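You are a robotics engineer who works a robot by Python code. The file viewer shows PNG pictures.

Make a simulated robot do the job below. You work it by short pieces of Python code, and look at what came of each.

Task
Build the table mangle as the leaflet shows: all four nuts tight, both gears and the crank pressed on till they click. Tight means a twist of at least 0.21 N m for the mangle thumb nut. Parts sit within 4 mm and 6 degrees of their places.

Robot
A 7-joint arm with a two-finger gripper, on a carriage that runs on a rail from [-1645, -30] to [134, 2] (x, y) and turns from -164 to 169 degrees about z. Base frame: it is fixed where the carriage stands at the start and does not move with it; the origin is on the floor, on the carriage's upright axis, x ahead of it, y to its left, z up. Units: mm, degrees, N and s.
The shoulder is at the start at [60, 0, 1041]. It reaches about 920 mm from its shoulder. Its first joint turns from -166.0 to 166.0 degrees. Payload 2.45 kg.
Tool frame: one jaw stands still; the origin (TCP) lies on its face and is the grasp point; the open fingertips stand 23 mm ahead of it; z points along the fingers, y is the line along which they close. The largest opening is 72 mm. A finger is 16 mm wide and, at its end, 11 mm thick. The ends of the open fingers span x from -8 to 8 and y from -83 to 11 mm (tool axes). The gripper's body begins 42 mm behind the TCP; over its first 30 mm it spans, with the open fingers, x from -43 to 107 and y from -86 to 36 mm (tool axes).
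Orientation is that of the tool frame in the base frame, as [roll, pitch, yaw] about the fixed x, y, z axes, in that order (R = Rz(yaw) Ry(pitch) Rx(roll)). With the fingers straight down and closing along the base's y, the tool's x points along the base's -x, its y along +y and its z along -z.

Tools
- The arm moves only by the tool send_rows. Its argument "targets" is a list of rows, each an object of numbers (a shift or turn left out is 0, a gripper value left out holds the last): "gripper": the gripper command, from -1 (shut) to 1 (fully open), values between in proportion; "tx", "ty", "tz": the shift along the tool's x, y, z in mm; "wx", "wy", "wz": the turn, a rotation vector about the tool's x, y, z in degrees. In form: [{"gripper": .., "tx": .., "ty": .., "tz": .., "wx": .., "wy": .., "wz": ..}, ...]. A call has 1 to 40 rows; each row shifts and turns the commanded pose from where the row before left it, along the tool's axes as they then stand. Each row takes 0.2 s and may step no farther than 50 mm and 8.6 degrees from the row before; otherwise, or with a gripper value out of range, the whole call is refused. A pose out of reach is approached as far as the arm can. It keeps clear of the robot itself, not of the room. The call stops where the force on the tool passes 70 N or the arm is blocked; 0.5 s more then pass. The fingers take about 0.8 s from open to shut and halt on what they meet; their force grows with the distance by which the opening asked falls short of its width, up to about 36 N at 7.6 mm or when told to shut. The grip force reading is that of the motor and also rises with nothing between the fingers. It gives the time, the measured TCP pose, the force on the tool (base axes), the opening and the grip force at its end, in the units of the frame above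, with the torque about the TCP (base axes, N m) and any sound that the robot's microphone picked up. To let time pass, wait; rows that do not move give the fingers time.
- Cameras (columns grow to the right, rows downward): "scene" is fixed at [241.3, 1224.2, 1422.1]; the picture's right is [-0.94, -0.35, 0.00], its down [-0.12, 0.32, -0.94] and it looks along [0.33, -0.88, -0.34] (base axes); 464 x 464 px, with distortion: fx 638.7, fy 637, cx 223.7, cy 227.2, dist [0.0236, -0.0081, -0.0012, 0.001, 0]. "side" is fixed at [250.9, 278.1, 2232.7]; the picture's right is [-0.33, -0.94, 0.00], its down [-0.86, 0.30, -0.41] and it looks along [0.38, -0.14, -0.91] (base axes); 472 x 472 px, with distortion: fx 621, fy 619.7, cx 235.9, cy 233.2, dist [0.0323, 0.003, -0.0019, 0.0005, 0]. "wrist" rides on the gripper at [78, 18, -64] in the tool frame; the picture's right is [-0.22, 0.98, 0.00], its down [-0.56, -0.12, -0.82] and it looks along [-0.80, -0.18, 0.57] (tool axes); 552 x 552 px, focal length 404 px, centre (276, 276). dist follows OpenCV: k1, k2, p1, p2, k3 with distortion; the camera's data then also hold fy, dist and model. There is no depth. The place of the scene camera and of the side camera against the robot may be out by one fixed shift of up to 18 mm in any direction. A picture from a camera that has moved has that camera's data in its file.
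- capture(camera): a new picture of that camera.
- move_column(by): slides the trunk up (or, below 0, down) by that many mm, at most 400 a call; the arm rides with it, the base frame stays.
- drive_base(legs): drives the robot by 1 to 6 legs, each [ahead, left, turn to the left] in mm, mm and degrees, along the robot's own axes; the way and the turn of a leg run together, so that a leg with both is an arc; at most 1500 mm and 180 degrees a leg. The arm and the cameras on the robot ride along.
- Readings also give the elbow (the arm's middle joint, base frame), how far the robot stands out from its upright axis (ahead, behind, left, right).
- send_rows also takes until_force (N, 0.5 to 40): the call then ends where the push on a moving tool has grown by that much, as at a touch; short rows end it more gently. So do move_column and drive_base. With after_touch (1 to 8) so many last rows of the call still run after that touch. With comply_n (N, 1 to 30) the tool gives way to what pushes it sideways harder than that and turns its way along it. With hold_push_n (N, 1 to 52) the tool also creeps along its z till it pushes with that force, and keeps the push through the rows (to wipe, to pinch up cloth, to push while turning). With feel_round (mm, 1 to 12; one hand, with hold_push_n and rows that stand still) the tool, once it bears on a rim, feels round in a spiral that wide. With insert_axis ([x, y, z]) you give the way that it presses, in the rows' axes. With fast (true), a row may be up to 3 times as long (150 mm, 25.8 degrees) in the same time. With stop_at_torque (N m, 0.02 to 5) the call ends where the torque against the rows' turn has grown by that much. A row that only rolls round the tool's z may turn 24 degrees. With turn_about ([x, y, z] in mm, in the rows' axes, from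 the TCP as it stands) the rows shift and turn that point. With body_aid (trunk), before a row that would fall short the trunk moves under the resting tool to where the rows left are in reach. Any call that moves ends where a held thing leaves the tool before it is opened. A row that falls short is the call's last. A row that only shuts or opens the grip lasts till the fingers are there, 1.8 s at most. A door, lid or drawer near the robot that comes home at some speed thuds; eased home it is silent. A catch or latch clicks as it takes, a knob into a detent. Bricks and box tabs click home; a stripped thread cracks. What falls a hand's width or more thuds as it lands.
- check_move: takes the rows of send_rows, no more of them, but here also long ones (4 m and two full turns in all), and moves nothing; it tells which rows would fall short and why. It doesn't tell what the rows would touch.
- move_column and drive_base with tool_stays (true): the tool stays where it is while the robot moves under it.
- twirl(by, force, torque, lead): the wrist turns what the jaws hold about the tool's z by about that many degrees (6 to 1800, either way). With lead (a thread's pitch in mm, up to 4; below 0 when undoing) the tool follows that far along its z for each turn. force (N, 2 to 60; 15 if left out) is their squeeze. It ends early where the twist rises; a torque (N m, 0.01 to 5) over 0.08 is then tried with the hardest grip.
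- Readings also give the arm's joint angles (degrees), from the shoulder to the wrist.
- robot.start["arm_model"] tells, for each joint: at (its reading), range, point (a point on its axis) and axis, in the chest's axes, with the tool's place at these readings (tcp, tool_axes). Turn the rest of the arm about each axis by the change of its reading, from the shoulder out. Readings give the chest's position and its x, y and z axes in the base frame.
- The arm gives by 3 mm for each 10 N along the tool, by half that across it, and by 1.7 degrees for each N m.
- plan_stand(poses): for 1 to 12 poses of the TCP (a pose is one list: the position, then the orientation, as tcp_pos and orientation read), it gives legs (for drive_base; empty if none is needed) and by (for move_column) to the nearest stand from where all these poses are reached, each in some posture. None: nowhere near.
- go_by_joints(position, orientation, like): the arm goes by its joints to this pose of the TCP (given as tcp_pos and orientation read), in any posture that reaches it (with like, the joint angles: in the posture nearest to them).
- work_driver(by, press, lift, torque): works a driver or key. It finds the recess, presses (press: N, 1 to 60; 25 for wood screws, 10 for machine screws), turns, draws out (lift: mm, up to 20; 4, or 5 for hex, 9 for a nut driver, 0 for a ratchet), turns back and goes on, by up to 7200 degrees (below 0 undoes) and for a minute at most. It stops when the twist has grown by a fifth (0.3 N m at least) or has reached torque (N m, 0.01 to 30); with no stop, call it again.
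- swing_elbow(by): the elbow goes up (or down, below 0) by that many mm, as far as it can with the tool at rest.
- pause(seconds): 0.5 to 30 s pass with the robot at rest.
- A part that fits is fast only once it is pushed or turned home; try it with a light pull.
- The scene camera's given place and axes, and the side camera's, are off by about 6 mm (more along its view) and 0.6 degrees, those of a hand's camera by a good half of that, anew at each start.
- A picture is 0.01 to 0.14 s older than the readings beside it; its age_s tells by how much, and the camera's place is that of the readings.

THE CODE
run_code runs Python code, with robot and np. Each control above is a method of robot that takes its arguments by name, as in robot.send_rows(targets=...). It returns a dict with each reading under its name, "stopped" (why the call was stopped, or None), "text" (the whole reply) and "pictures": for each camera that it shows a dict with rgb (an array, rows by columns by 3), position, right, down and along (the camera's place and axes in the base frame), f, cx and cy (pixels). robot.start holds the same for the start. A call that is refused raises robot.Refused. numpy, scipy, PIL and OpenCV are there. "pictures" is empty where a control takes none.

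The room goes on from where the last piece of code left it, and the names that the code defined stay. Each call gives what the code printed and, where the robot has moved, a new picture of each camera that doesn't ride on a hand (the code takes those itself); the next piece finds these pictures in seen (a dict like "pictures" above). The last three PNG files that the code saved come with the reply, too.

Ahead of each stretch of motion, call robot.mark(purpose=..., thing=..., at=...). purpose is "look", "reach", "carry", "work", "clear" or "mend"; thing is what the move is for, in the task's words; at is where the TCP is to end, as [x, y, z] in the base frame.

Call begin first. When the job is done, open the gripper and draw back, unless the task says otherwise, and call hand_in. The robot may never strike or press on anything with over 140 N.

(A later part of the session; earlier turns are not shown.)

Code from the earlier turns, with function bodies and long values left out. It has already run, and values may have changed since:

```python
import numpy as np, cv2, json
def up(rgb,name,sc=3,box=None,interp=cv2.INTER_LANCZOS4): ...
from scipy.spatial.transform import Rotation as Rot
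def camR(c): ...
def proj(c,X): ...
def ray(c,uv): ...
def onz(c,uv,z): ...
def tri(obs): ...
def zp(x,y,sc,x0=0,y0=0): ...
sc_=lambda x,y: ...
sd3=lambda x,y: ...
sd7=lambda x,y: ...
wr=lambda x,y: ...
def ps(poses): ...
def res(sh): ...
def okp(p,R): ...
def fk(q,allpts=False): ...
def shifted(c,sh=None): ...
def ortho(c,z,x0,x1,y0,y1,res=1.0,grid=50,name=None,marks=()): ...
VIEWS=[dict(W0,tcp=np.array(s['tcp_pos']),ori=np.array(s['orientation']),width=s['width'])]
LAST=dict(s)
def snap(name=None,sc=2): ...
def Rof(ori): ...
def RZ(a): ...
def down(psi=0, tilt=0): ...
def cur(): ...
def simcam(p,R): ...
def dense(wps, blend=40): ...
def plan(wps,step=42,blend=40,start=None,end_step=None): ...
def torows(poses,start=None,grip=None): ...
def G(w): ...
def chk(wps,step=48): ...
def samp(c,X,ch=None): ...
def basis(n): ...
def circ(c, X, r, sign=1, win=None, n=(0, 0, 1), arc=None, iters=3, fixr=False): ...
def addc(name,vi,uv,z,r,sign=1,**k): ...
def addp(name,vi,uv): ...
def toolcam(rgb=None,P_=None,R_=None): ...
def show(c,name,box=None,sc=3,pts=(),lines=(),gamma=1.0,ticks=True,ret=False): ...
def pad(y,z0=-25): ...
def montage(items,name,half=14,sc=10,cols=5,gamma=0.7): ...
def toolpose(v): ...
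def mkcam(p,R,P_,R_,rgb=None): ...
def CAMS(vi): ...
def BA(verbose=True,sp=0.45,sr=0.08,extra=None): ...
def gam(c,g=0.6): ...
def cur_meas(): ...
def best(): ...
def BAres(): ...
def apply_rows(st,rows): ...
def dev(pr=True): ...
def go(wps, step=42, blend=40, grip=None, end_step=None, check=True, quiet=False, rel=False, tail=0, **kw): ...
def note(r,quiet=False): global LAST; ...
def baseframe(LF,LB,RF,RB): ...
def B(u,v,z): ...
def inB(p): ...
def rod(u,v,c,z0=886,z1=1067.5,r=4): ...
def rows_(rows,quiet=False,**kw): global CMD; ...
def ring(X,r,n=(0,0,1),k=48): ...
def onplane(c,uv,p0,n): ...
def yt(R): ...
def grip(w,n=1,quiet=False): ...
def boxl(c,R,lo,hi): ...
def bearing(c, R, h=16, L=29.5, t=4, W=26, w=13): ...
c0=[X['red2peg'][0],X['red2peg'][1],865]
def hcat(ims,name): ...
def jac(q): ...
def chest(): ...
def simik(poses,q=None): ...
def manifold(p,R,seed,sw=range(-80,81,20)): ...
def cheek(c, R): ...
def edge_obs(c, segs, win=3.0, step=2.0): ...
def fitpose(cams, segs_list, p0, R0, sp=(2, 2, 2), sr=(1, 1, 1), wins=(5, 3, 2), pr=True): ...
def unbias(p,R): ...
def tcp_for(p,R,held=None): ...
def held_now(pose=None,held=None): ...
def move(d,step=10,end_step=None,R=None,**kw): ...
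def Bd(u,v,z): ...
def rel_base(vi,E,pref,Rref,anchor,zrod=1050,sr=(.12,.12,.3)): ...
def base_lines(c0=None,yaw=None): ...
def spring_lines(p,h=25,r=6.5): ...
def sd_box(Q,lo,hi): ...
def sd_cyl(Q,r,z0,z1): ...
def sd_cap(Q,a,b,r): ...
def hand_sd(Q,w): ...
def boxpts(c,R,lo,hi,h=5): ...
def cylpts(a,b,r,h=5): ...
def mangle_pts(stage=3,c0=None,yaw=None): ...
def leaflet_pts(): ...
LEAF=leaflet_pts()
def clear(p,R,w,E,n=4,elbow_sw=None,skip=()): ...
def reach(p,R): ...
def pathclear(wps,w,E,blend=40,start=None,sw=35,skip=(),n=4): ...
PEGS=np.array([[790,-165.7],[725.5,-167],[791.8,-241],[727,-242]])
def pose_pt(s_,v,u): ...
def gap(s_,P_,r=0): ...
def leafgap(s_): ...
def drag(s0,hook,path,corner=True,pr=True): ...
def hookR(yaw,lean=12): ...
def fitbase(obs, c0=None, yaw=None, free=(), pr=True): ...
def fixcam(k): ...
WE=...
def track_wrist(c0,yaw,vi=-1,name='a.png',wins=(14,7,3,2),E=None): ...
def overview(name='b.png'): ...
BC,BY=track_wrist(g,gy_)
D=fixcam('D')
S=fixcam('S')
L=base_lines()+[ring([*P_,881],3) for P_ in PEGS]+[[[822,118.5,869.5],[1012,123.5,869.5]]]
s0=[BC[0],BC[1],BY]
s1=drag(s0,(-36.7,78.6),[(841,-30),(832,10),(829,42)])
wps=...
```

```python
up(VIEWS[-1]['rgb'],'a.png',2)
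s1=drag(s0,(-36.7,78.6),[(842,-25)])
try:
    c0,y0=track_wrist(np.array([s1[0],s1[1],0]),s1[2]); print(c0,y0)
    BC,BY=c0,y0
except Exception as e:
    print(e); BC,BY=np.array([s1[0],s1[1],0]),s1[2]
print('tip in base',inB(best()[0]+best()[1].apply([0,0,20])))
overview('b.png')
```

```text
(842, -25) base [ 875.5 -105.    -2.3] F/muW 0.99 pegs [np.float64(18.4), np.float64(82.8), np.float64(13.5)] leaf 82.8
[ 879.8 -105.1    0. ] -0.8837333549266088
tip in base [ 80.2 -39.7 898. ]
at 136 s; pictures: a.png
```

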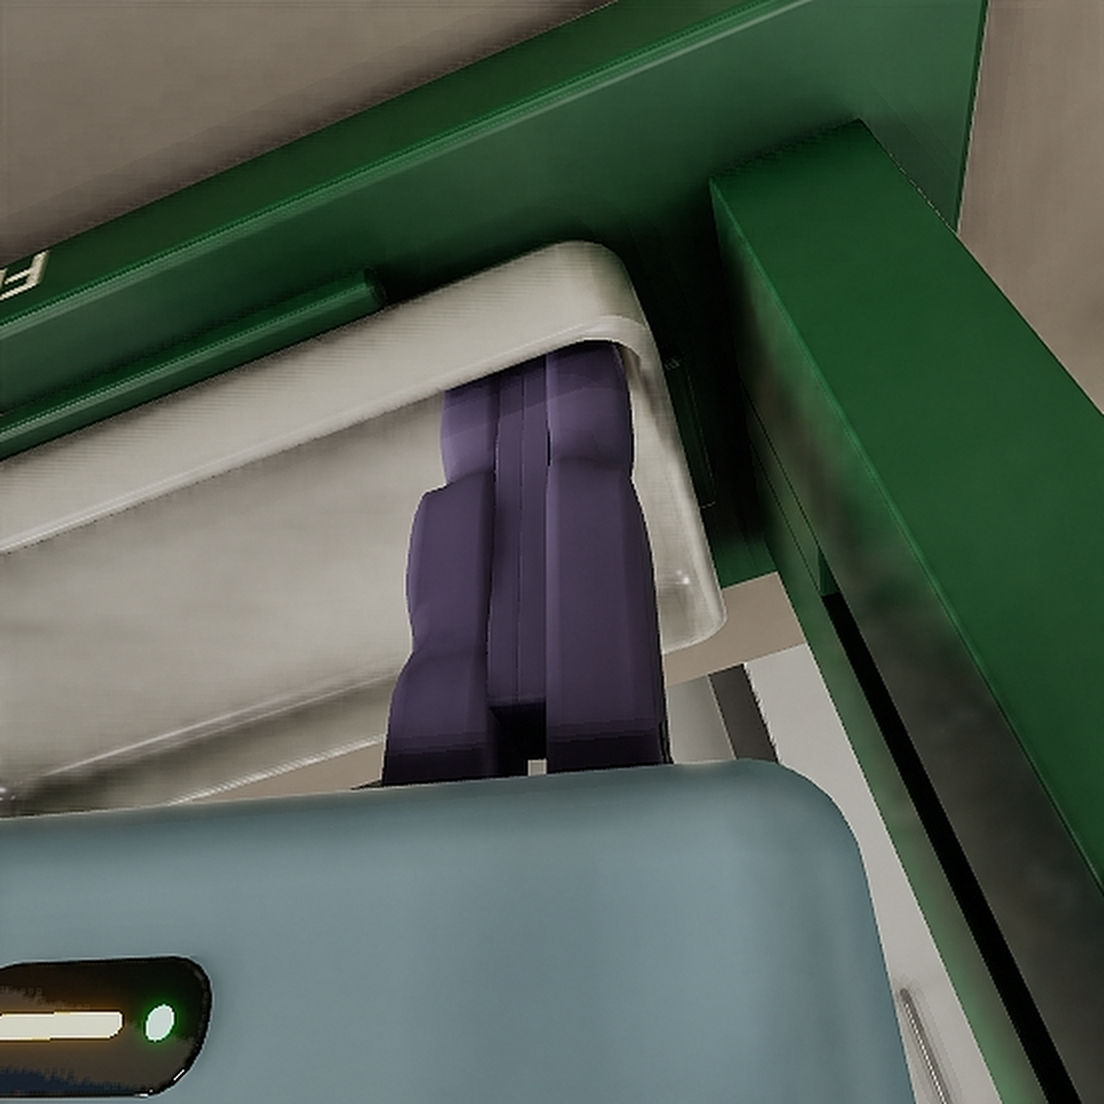

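```python
s0=[BC[0],BC[1],BY]
s1=drag(s0,(-36.7,78.6),[(833,10),(828,44)])
robot.mark(purpose='work',thing='base',at=[826,52,916])
wps=[(np.array([829.5,19,916.3]),hookR(-4.5)),(np.array([825.5,53,916.3]),hookR(-5))]
r=go(wps,step=8,blend=15,until_force=40,tail=0)
v=snap('a.png')
tp=best()[0]+best()[1].apply([0,0,20]); print('tip',tp)
s1=drag(s0,(-36.7,78.6),[(833,10),tuple(tp[:2])])
try:
    c0,y0=track_wrist(np.array([s1[0],s1[1],0]),s1[2]); print(c0,y0)
    BC,BY=c0,y0
except Exception as e:
    print(e); BC,BY=np.array([s1[0],s1[1],0]),s1[2]
print('tip in base',inB(tp))
L=base_lines()+[ring([*P_,881],3) for P_ in PEGS]+[[[822,118.5,869.5],[1012,123.5,869.5]]]
show(fixcam('D'),'c1.png',(180,120,380,300),6,lines=L,gamma=0.7)
```

```text
(833, 10) base [867.2 -69.7  -1.8] F/muW 1.00 pegs [np.float64(9.6), np.float64(74.0), np.float64(33.3)] leaf 48.2
(828, 44) base [860.9 -36.3  -2.7] F/muW 1.05 pegs [np.float64(0.2), np.float64(64.5), np.float64(66.5)] leaf 14.1
t 139.4 F [-0.4, 8.1, 1.3] T [-0.01, -0.03, 0.18] w 0.1 gf 26.5 q [12.7, 60.3, 21.2, 72.3, -28.9, 54.8, -3.1] stop stopped in row 8: the force on the tool changed by as much as was asked; the commanded pose now lies on the row's line, as far along as the tool got
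   > stopped in row 8: the force on the tool changed by as much as was asked; the commanded pose now lies on the row's line, as far along as the tool got
   at [834.7   8.7 918.7] cmd [831.    8.2 916.3] dev [3.6 0.5 2.4] [-4.31, -2.42, 0.29]
   to aim [  9.2 -44.3   2.4] [-4.32, -2.41, 0.66] rows 11
view 42
tip [835.8  11.4 898.9]
(833, 10) base [867.2 -69.7  -1.8] F/muW 1.00 pegs [np.float64(9.6), np.float64(74.0), np.float64(33.3)] leaf 48.2
(np.float64(835.8071937715638), np.float64(11.35156111297252)) base [869.  -68.8  -2.5] F/muW 0.76 pegs [np.float64(10.1), np.float64(74.5), np.float64(35.0)] leaf 46.5
[876.8 -67.5   0. ] 3.2471501821685447
tip in base [ 81.  -36.4 898.9]
at 139 s; pictures: scene, side, a.png, c1.png
```

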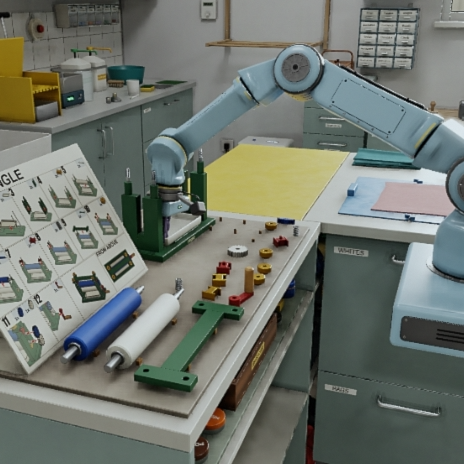

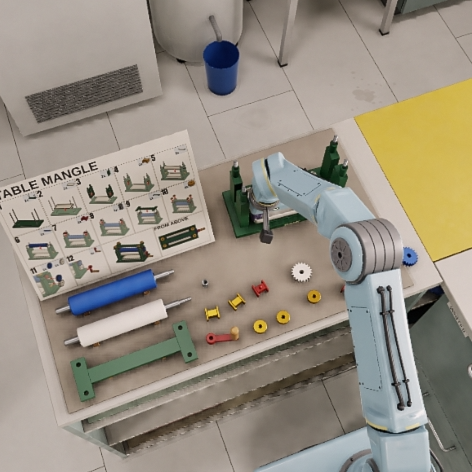

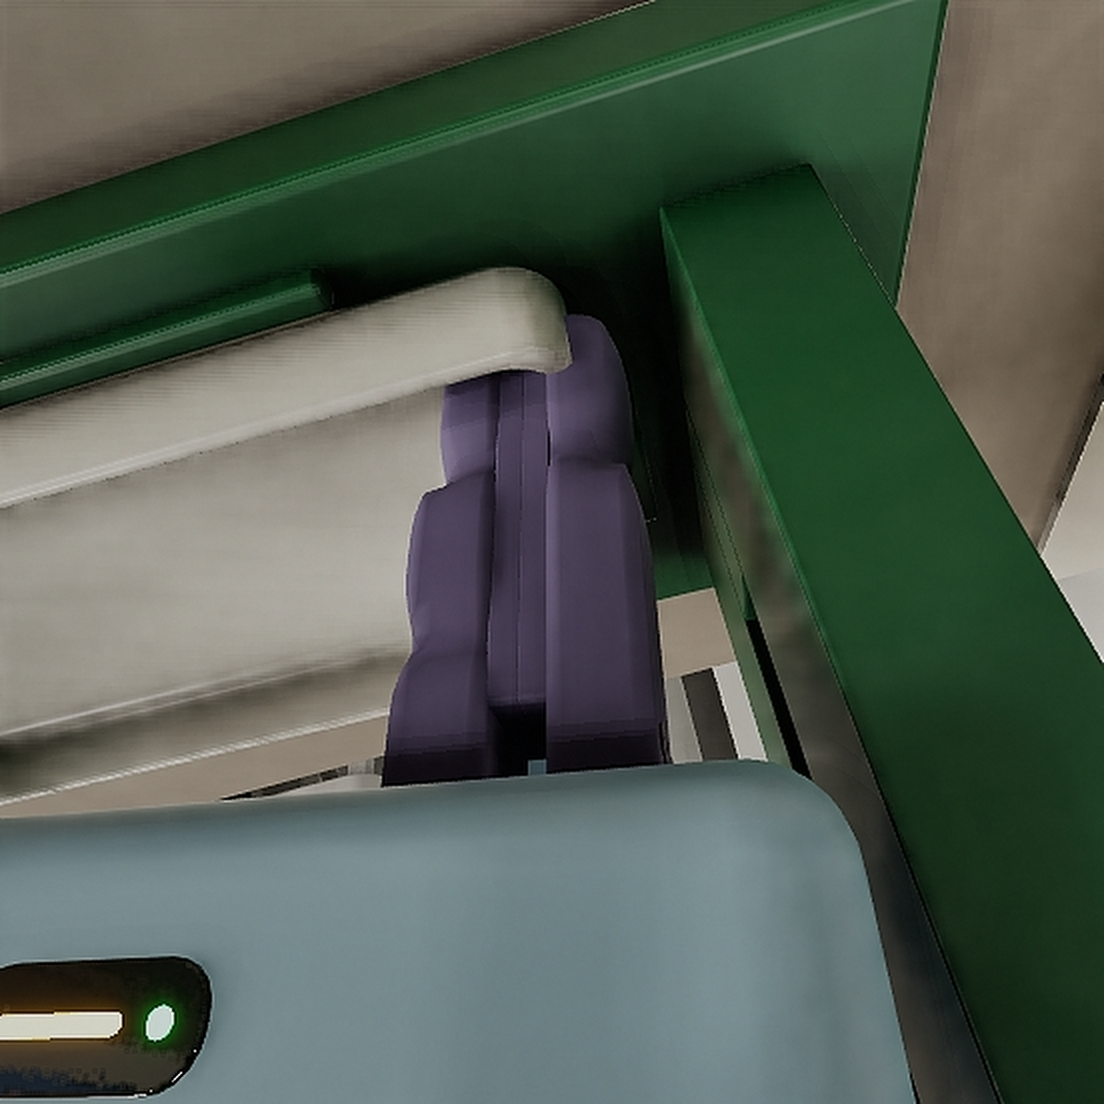

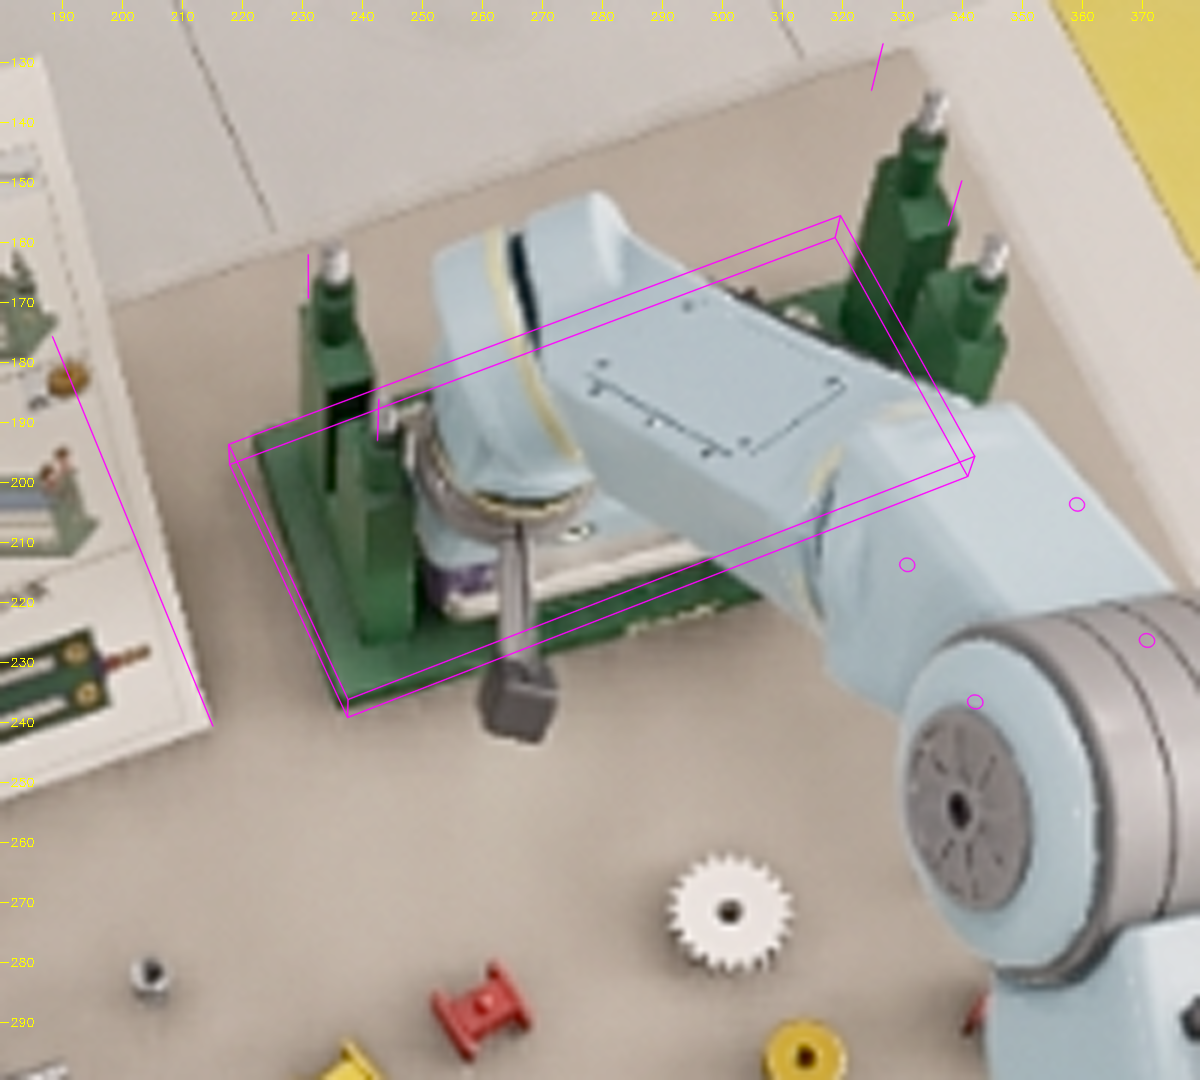

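```python
D=fixcam('D'); S=fixcam('S')
f=lambda x,y:np.array([180+(x+0.5)/6-0.5,120+(y+0.5)/6-0.5])
obs=[(D,(115,32,1068.5),f(334,251),1),(D,(-115,32,1068.5),f(937,99),1),(D,(-115,-32,1068.5),f(997,251),1),(D,(138.3,61.5,887.3),f(253,436),1),(D,(138.3,-61.5,887.3),f(345,697),1)]
c0,y0=fitbase(obs,np.array([865,-75,0]),-4)
c1,y1=track_wrist(c0,y0,wins=(8,4,2)); print(c1,y1)
BC,BY=c1,y1
tray=boxl(BC,RZ(BY),(-45,-90,887.3),(45,90,907))
L=base_lines()+boxl(BC,RZ(BY),(-45,105.2,887.3),(45,124.8,1009))+tray
show(CAMS(-1),'a.png',(100,60,450,400),3,lines=L,gamma=0.6)
show(D,'c1.png',(180,120,380,300),6,lines=L,gamma=0.7)
p,R=best()
for nm,q in(('TCP',[0,0,0]),('tip face',[0,0,23]),('tip outer',[0,11,23]),('tip outer front',[8,11,23]),('tip outer back',[-8,11,23])): print(nm,inB(p+R.apply(q)))
print(WE)
```

```text
base [860.64, -72.51, -3.62] res [[-0.1, 0.2], [0.0, 0.3], [0.2, -0.8], [0.5, -0.3], [-0.7, 0.5]]
[862.  -72.9   0. ] -3.348361971011591
TCP [ 79.9 -32.1 918.7]
tip face [ 83.  -30.9 895.9]
tip outer [ 93.9 -30.8 897.4]
tip outer front [ 94.1 -38.8 897. ]
tip outer back [ 93.8 -22.8 897.8]
[[[-61.5, 25, 869.8], [-61.5, 95, 869.8]], [[-50, 138.6, 886.8], [-25, 138.6, 886.8]], [[-45, 105.2, 890], [-45, 105.2, 925]], [[-45, 124.8, 892], [-45, 124.8, 905]], [[-45, 106, 887.3], [-45, 124, 887.3]], [[-61.3, 35, 886.3], [-61.3, 120, 886.3]]]
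at 139 s; pictures: a.png, c1.png
```

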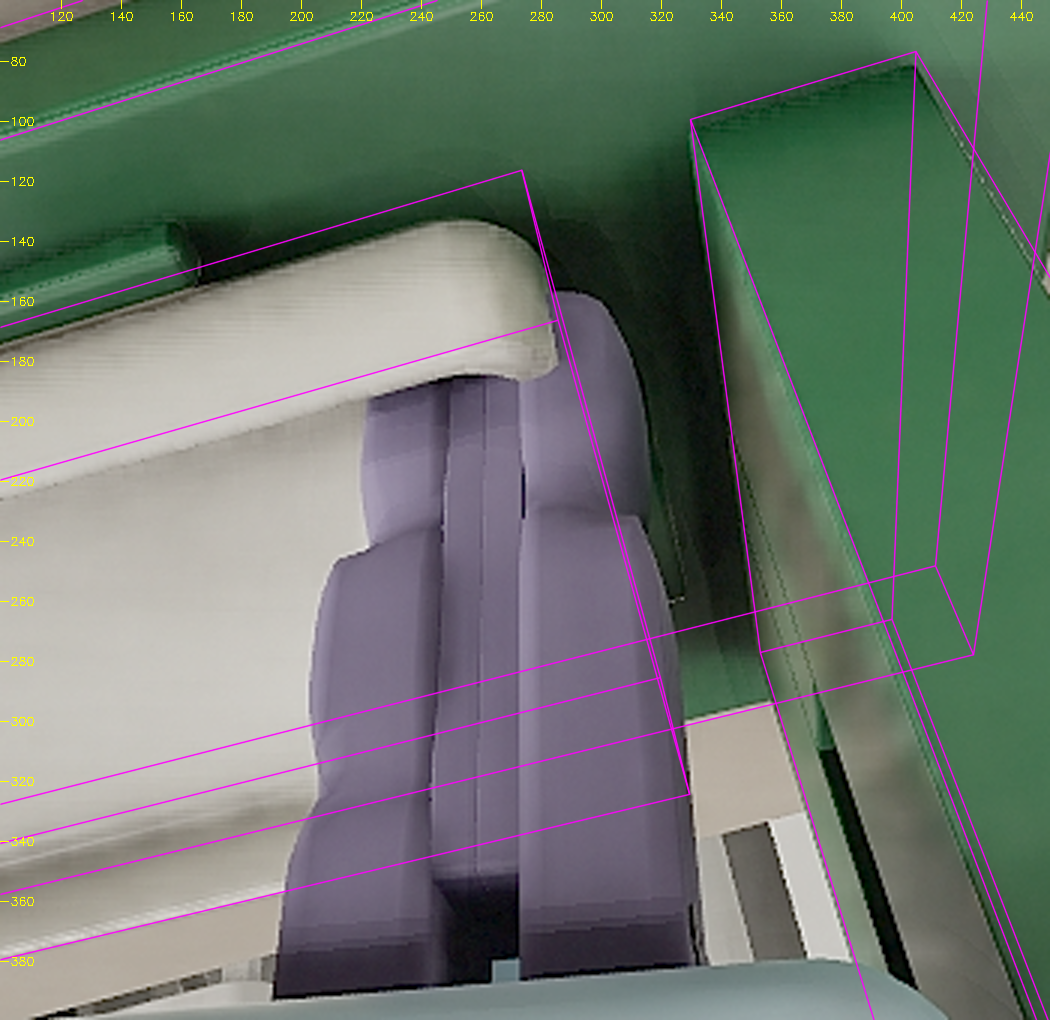

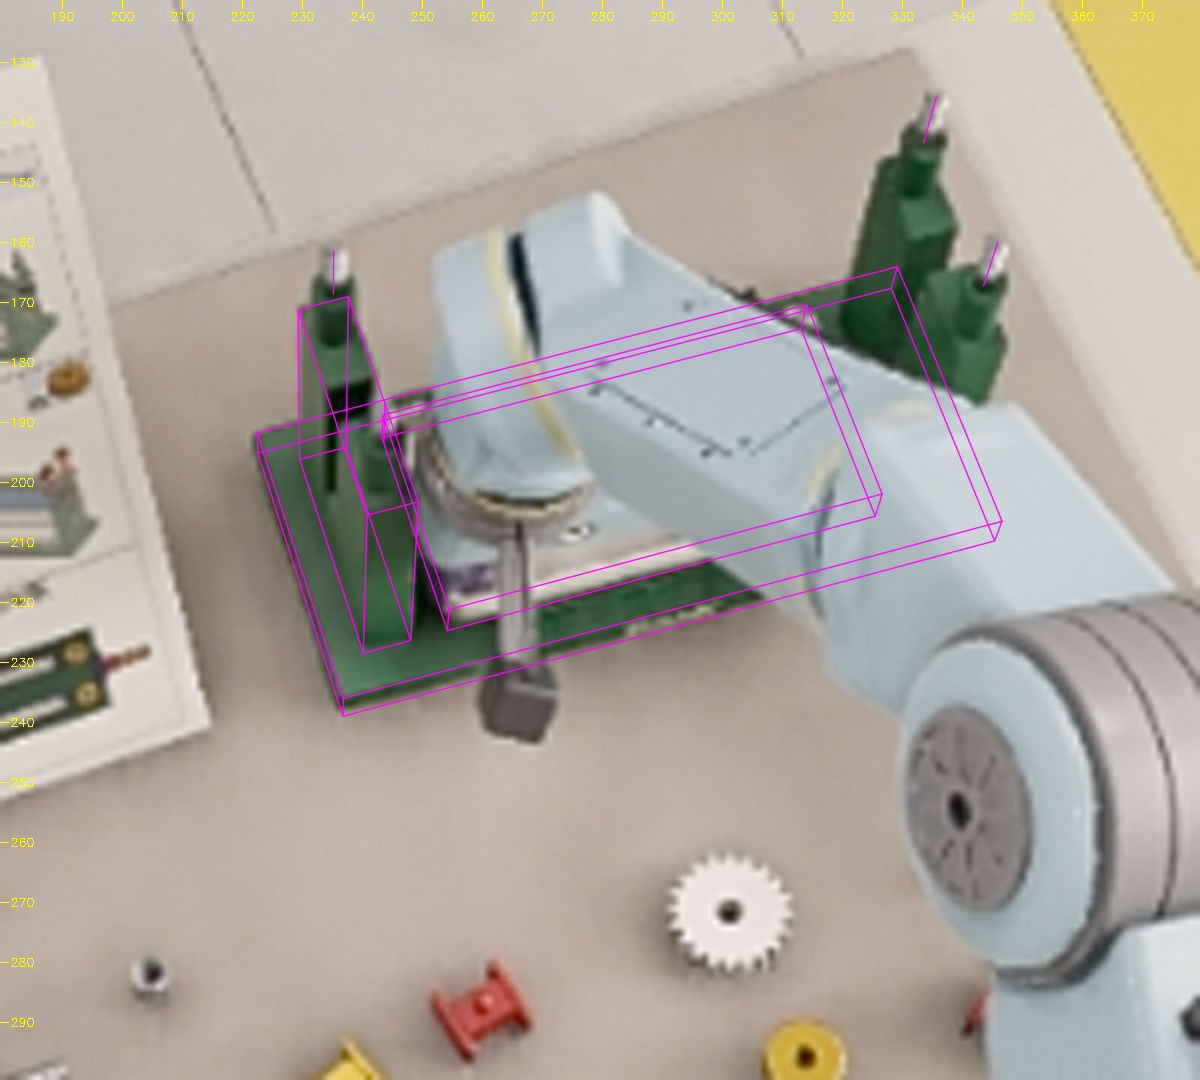

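```python
BCn,BYn=BC.copy(),BY
ims=[]
for vi,(c0,y0) in ((41,(np.array([877,-105.,0]),-2.5)),(42,(BCn,BYn))):
    c1,y1=track_wrist(c0,y0,vi=vi,wins=(8,4,2)); print(vi,c1,y1)
    BC,BY=c1,y1
    L=boxl(BC,RZ(BY),(-45,-90,887.3),(45,90,907))+base_lines()
    ims.append(show(CAMS(vi),None,(0,80,400,420),2,lines=L,gamma=0.6,ret=True))
    c=CAMS(vi); print(inB(c['tp']+c['tR'].apply([0,11,23])))
hcat(ims,'a.png')
BC,BY=BCn,BYn
ENV=dict(mangle_pts(3),leaf=LEAF)
p,R=best()
for du in (0,4,8):
    print(du,clear(p+Bd(du,0,0),R,10,ENV,n=6))
show(S,'c2.png',(110,150,230,270),8,gamma=0.7,lines=boxl(BC,RZ(BY),(-45,-90,887.3),(45,90,907)))
```

```text
41 [ 879.7 -105.1    0. ] -0.8940910065659423
[ 91.5 -38.7 897. ]
42 [862.  -72.9   0. ] -3.3472452646015203
[ 93.9 -30.8 897.4]
0 [(-5, 'fix', 'tray'), (-4, 'body', 'cheekL'), (-3, 'flange', 'cheekL'), (-2, 'wrist', 'cheekL'), (-1, 'wrist', 'rodL'), (2, 'mov', 'tray')]
4 [(-8, 'body', 'cheekL'), (-5, 'flange', 'cheekL'), (-4, 'fix', 'tray'), (-4, 'wrist', 'rodL'), (-2, 'wrist', 'cheekL'), (2, 'mov', 'tray')]
8 [(-11, 'body', 'cheekL'), (-9, 'flange', 'cheekL'), (-8, 'wrist', 'rodL'), (-3, 'wrist', 'cheekL'), (-1, 'black', 'cheekL'), (-1, 'fix', 'tray')]
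at 139 s; pictures: a.png, c2.png
```

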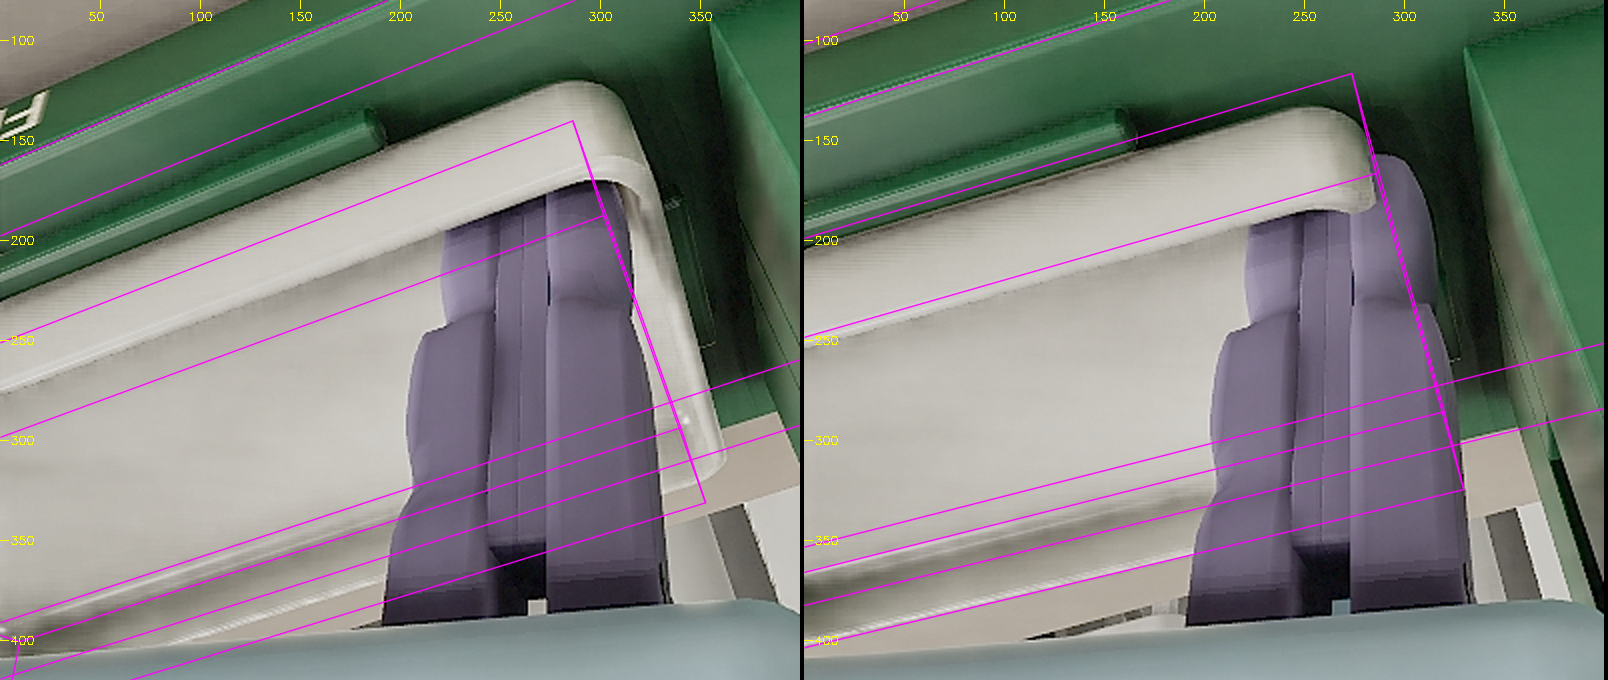

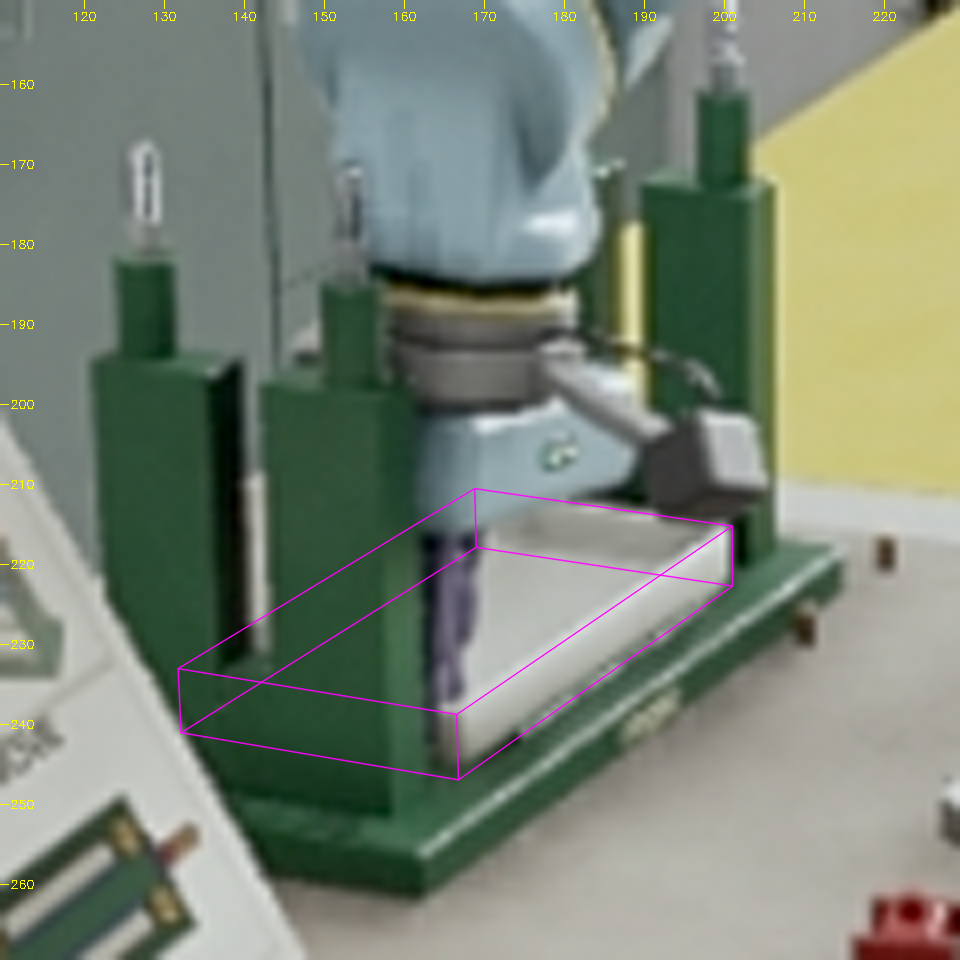

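```python
CMD=list(best())
p,R=CMD
piv=p+R.apply([0,36,-62])
dR=Rot.from_rotvec(np.radians(5)*Bd(0,1,0))
p2=piv+dR.apply(p-piv)+np.array([0,0,0.5]); R2=dR*R
for nm,q in(('TCP',[0,0,0]),('tip face',[0,0,23]),('tip outer',[0,11,23]),('mov tip',[0,-17,23])): print(nm,inB(p2+R2.apply(q)))
print(clear(p2,R2,6,ENV,n=6))
robot.mark(purpose='mend',thing='tray',at=[float(x) for x in p2])
grip(6)
v=snap()
r=go([(p2,R2)],step=3,tail=2)
v=snap()
hcat([show(CAMS(i),None,(100,80,400,420),3,gamma=0.6,ret=True) for i in(-2,-1)],'a.png')
```

```text
TCP [ 85.8 -32.1 917.1]
tip face [ 90.9 -30.9 894.7]
tip outer [101.6 -30.8 897.1]
mov tip [ 74.3 -31.1 890.9]
[(-5, 'body', 'cheekL'), (-2, 'fix', 'tray'), (-1, 'flange', 'cheekL'), (-1, 'wrist', 'cheekL'), (1, 'fix', 'cheekL'), (2, 'mov', 'tray')]
t 140.8 F [0.2, 1.1, 1.1] T [-0.23, -0.06, -0.09] w 6.1 gf 0.0 q [12.4, 60.3, 21.0, 72.0, -29.2, 55.4, -3.3] stop None
   > mean force: [-0.28, 0.39, 0.48]
   at [835.1   9.2 918.8] cmd [834.7   8.7 918.7] dev [0.4 0.5 0.1] [-0.25, 0.25, 0.2]
view 43
t 143.3 F [1.7, -1.9, 1.1] T [-0.3, 0.02, 0.21] w 6.1 gf 0.0 q [15.0, 61.2, 23.8, 71.9, -26.5, 54.5, -5.1] stop None
   > mean force: [0.39, -1.49, 1.9]
   at [836.3   9.2 918. ] cmd [835.   14.6 917.1] dev [ 1.3 -5.4  0.9] [-0.82, 0.08, -0.53]
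   to aim [ 1.3 -5.4  0.9] [-0.82, 0.09, -0.52] rows 12
view 44
at 143 s; pictures: scene, side, a.png
```

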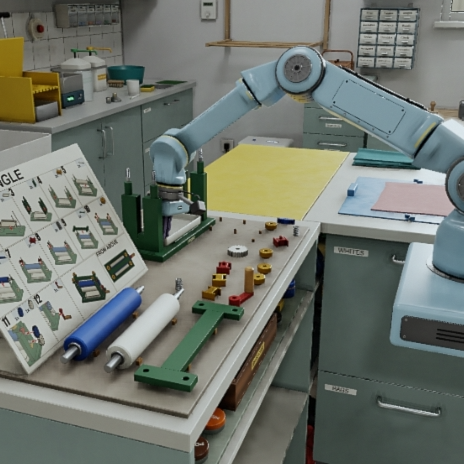

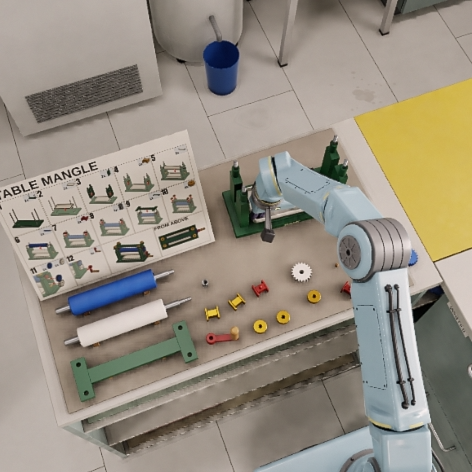

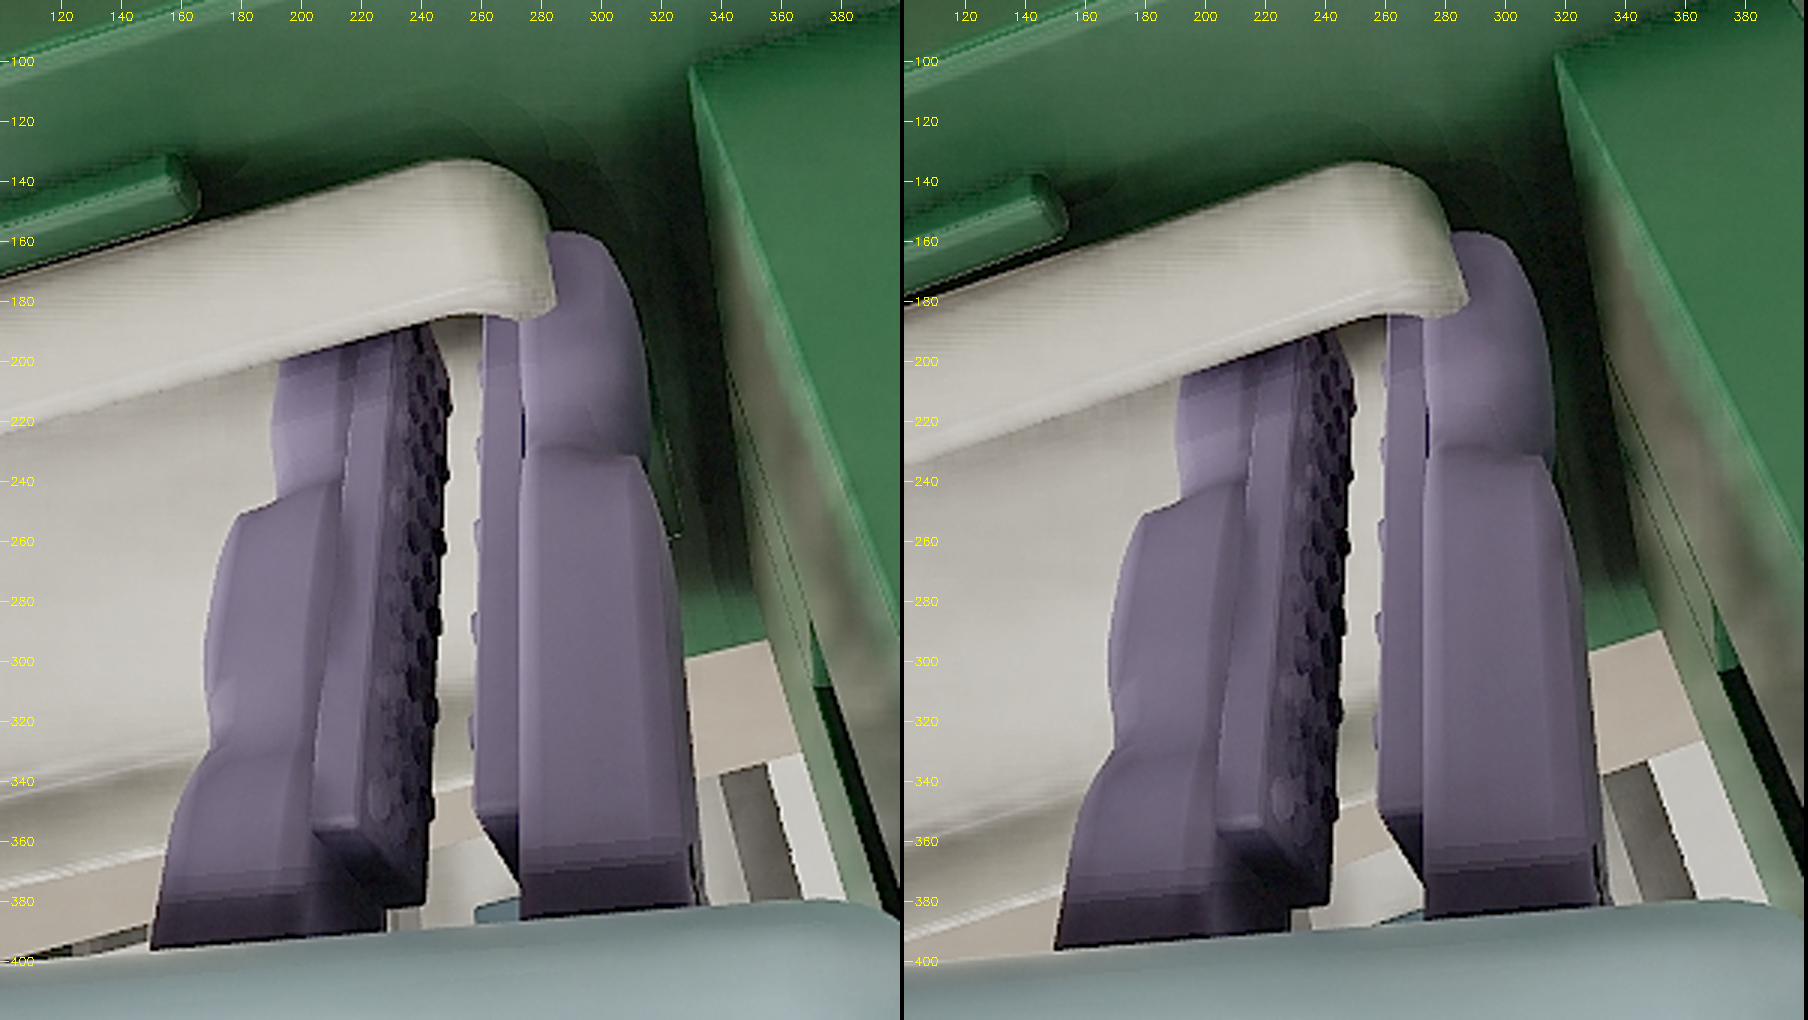

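```python
c=CAMS(-1)
c1,y1=track_wrist(BC,BY,wins=(6,3,2)); print(c1,y1); BC,BY=c1,y1
p,R=c['tp'],c['tR']
T=lambda q:p+R.apply(q)
L=[[T([24,y,-42]),T([24,y,-82])] for y in(20,25,30,36)]+[[T([x,-40,-42]),T([x,36,-42])] for x in(18,24)]+[[T([8,y,23]),T([8,y,-42])] for y in(0,3,11)]
L+=boxl(BC,RZ(BY),(-45,105.2,887.3),(45,124.8,1009))
show(c,'a.png',(200,120,552,552),3,lines=L,gamma=0.6)
for nm,q in(('TCP',[0,0,0]),('tip face',[0,0,23]),('tip outer',[0,11,23]),('body30',[0,30,-45]),('body36',[0,36,-45]),('mov',[0,-17,23])): print(nm,inB(T(q)))
print(LAST['text'])
```

```text
[861.8 -73.1   0. ] -3.4093995728218522
TCP [ 80.6 -30.3 918. ]
tip face [ 85.4 -29.1 895.5]
tip outer [ 96.1 -28.9 897.8]
body30 [100.5 -32.  968.2]
body36 [106.4 -31.9 969.4]
mov [ 68.7 -29.4 891.9]
clock: 143.3
tcp_pos: [836.6, 8.5, 917.9]
orientation: [168.0, 2.6, 175.0]
contact_force: [1.7, -1.9, 1.1]
mean force: [0.39, -1.49, 1.9]
ft_torque: [-0.3, 0.02, 0.21]
width: 6.1
gripper_force: 0.0
joint angles: [15.0, 61.2, 23.8, 71.9, -26.5, 54.5, -5.1]
elbow: [550.4, -80.3, 1266.1]
joints allow a turn about the tool's z of: [250.0, -180.0]
trunk travel left (down, up): [-585.0, 5.0]
robot x, y, heading: [130.0, -0.1, 0.0]
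stands out: [750.0, 1986.0, 228.0, 219.0]
chest position: [128.3, 3.0, 1101.5]
chest axes: [[1.0, -0.0001, 0.0001], [0.0001, 1.0, 0.0001], [-0.0001, -0.0001, 1.0]]
at 143 s; pictures: a.png
```

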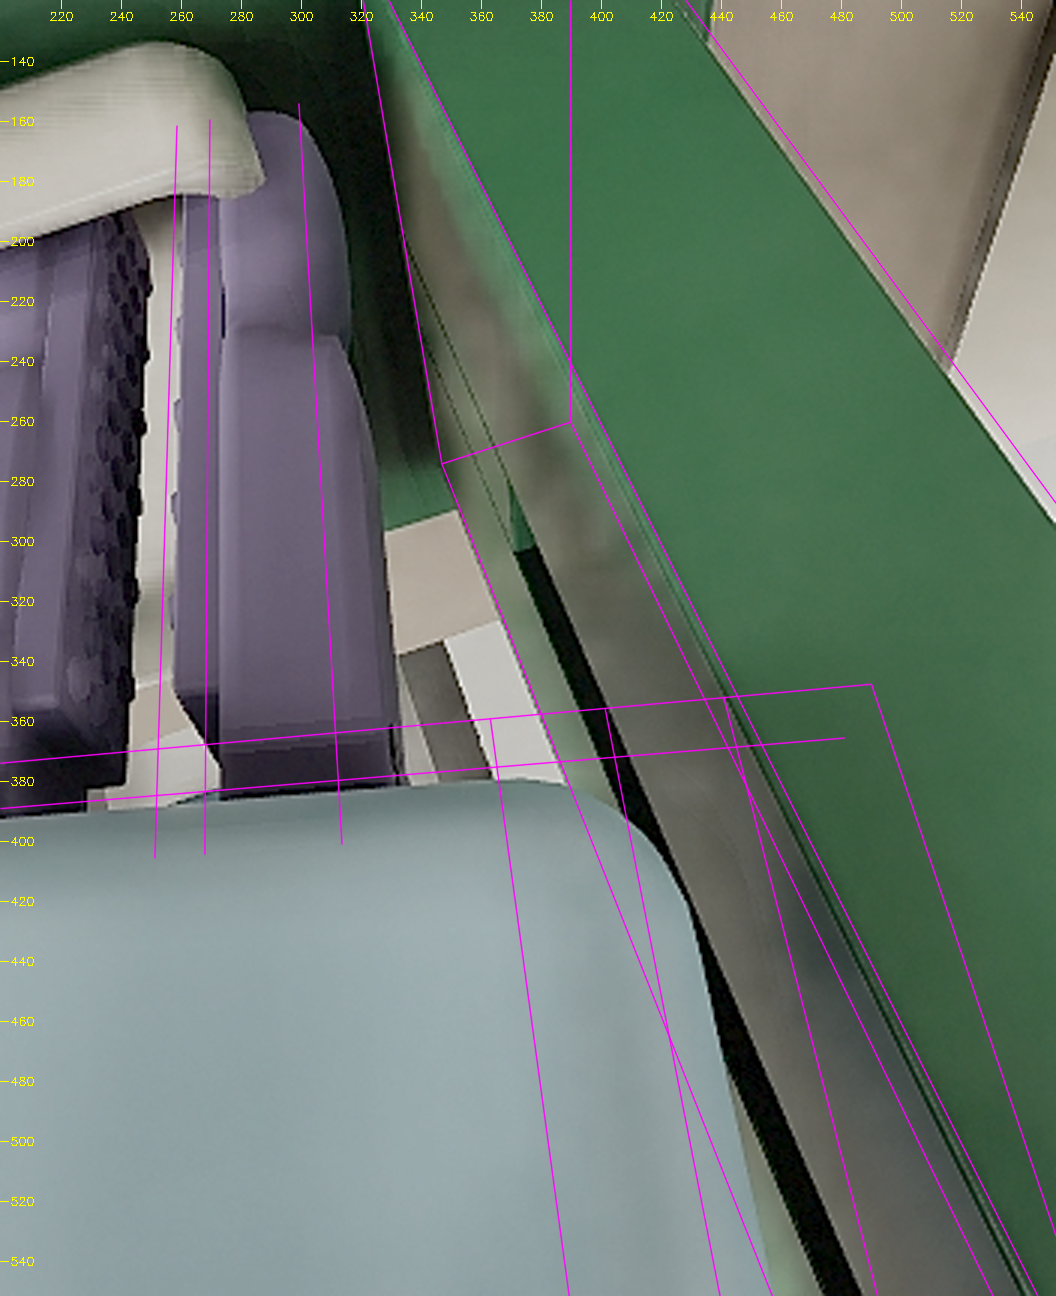

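```python
def lean_step(deg,du,dz=0,pv=(0,29,-45),step=2,**kw):
    p,R=CMD; piv=p+R.apply(pv); dR=Rot.from_rotvec(np.radians(deg)*Bd(0,1,0))
    p2=piv+dR.apply(p-piv)+Bd(du,0,dz); return go([(p2,dR*R)],step=step,tail=2,**kw)
def where():
    c=CAMS(-1); T=lambda q:c['tp']+c['tR'].apply(q)
    print({nm:inB(T(q)).round(1).tolist() for nm,q in(('tip face',[0,0,23]),('tip outer',[0,11,23]),('body29',[0,29,-45]),('mov',[0,-LAST['width']-11,23]))})
r=lean_step(1.0,4,0.5)
v=snap(); c1,y1=track_wrist(BC,BY,wins=(6,3,2)); print(c1,y1); BC,BY=c1,y1; where()
hcat([show(CAMS(i),None,(100,80,400,420),3,gamma=0.6,ret=True) for i in(-2,-1)],'a.png')
```

```text
t 144.4 F [-1.5, -10.3, 2.5] T [-0.41, -0.01, 0.02] w 6.1 gf 0.0 q [15.4, 61.3, 24.3, 71.9, -26.1, 54.5, -5.6] stop None
   > mean force: [-0.26, -9.23, 3.52]
   at [836.6   9.5 918.4] cmd [835.3  19.4 917.2] dev [ 1.3 -9.9  1.2] [-1.07, 0.09, -0.54]
   to aim [ 1.3 -9.9  1.2] [-1.07, 0.09, -0.54] rows 5
view 45
[861.9 -72.5   0. ] -3.3586163905968873
{'tip face': [85.4, -28.9, 896.0], 'tip outer': [96.1, -28.7, 898.4], 'body29': [98.7, -31.9, 968.7], 'mov': [68.7, -29.2, 892.2]}
at 144 s; pictures: scene, side, a.png
```

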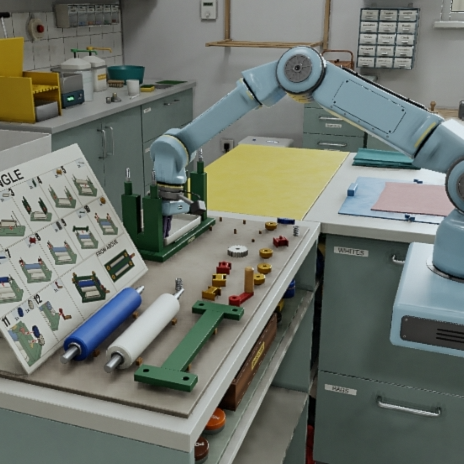

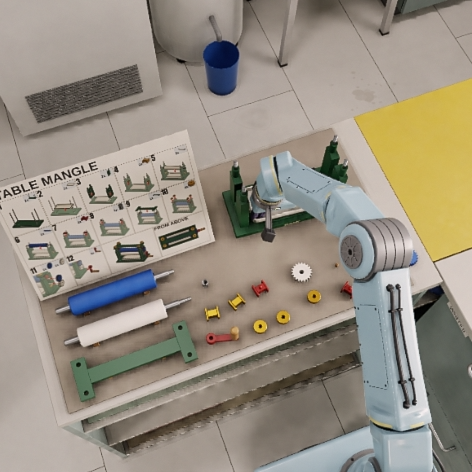

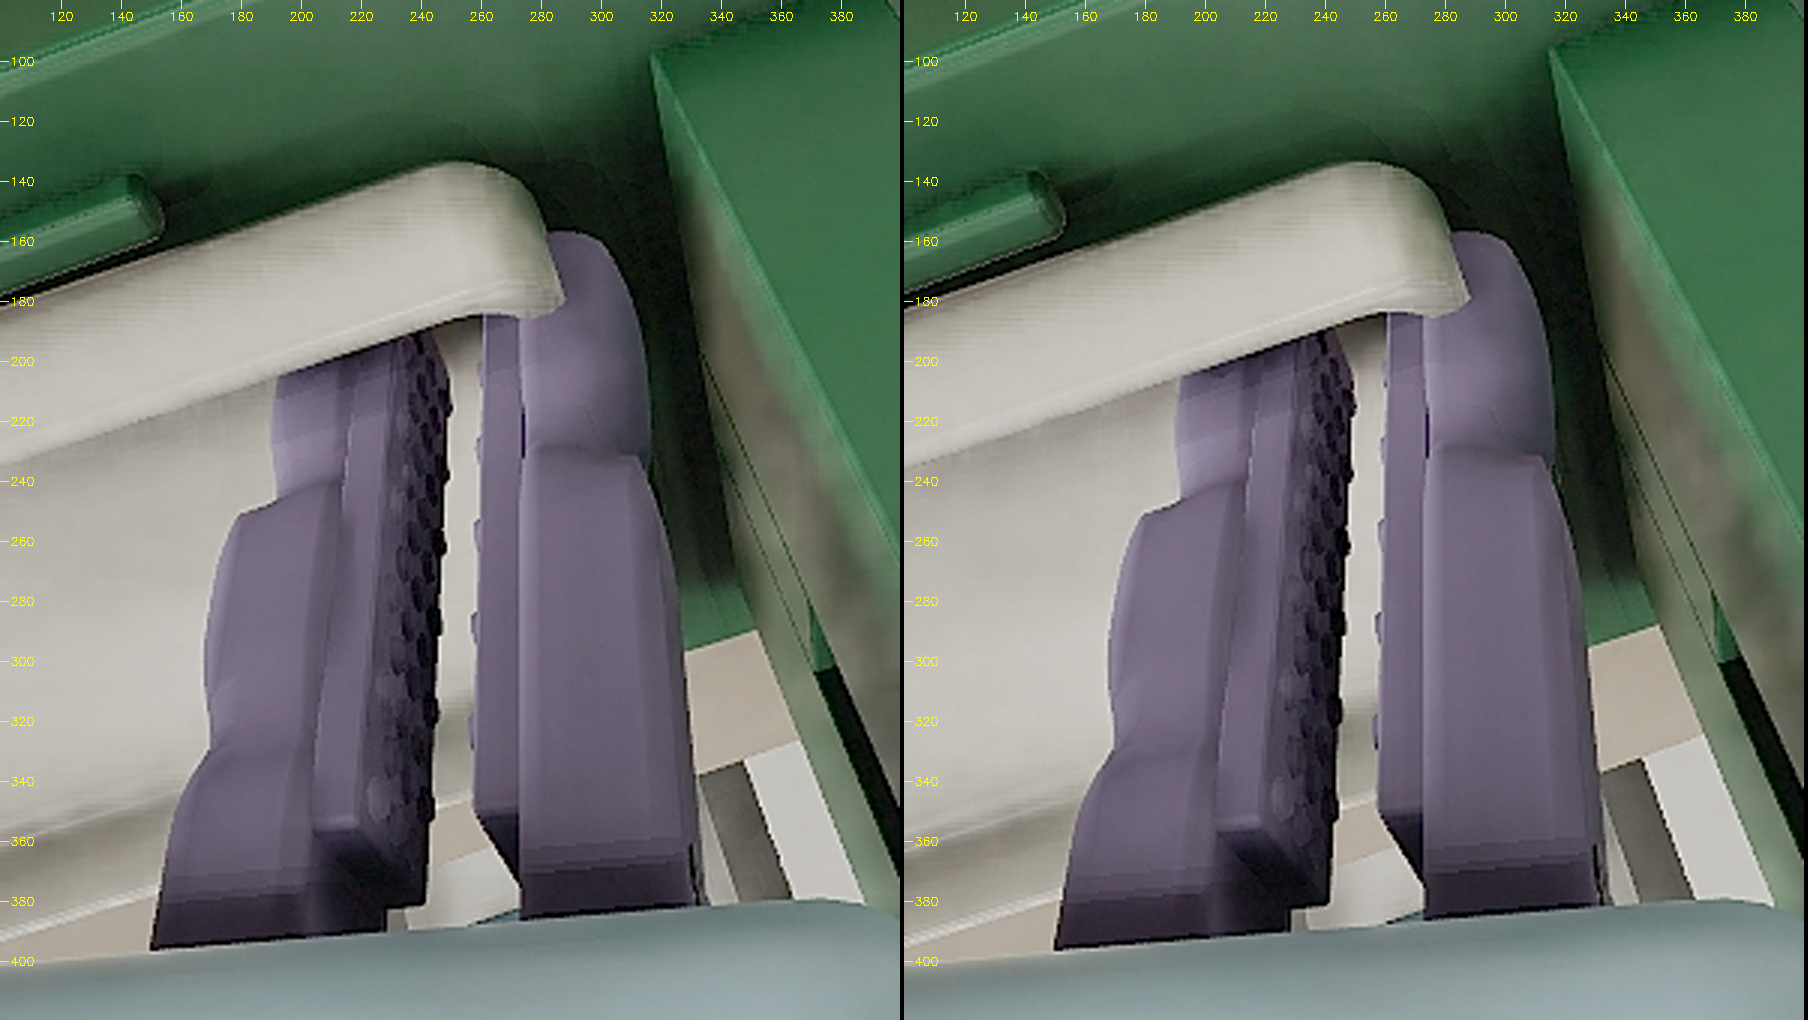

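```python
p,R=CMD
rows=torows([(p+Bd(-3,0,0),R),(p+Bd(-6,0,0),R),(p+Bd(-6,0,0),R),(p+Bd(-6,0,0),R),(p+Bd(-6,0,0),R),(p+Bd(-6,0,0),R)],start=tuple(CMD))
for r_,w in zip(rows,(12,19,26,32,38,44)): r_['gripper']=G(w)
r=rows_(rows+[{},{}])
v=snap(); where()
hcat([show(CAMS(i),None,(0,80,400,420),2,gamma=0.6,ret=True) for i in(-2,-1)],'a.png')
```

```text
t 148.1 F [-1.3, 3.1, 20.5] T [-3.37, 0.46, -0.22] w 41.2 gf 0.1 q [12.9, 59.8, 21.4, 71.8, -28.3, 55.8, -3.6] stop None
   > mean force: [-0.5, 3.52, 18.22]
   at [836.5   8.4 928.4] cmd [834.9  13.4 917.2] dev [ 1.6 -5.1 11.2] [-5.42, 0.2, -0.49]
view 46
{'tip face': [82.5, -28.9, 905.7], 'tip outer': [93.4, -28.7, 907.3], 'body29': [101.3, -32.0, 977.1], 'mov': [30.9, -29.8, 898.0]}
at 148 s; pictures: scene, side, a.png
```

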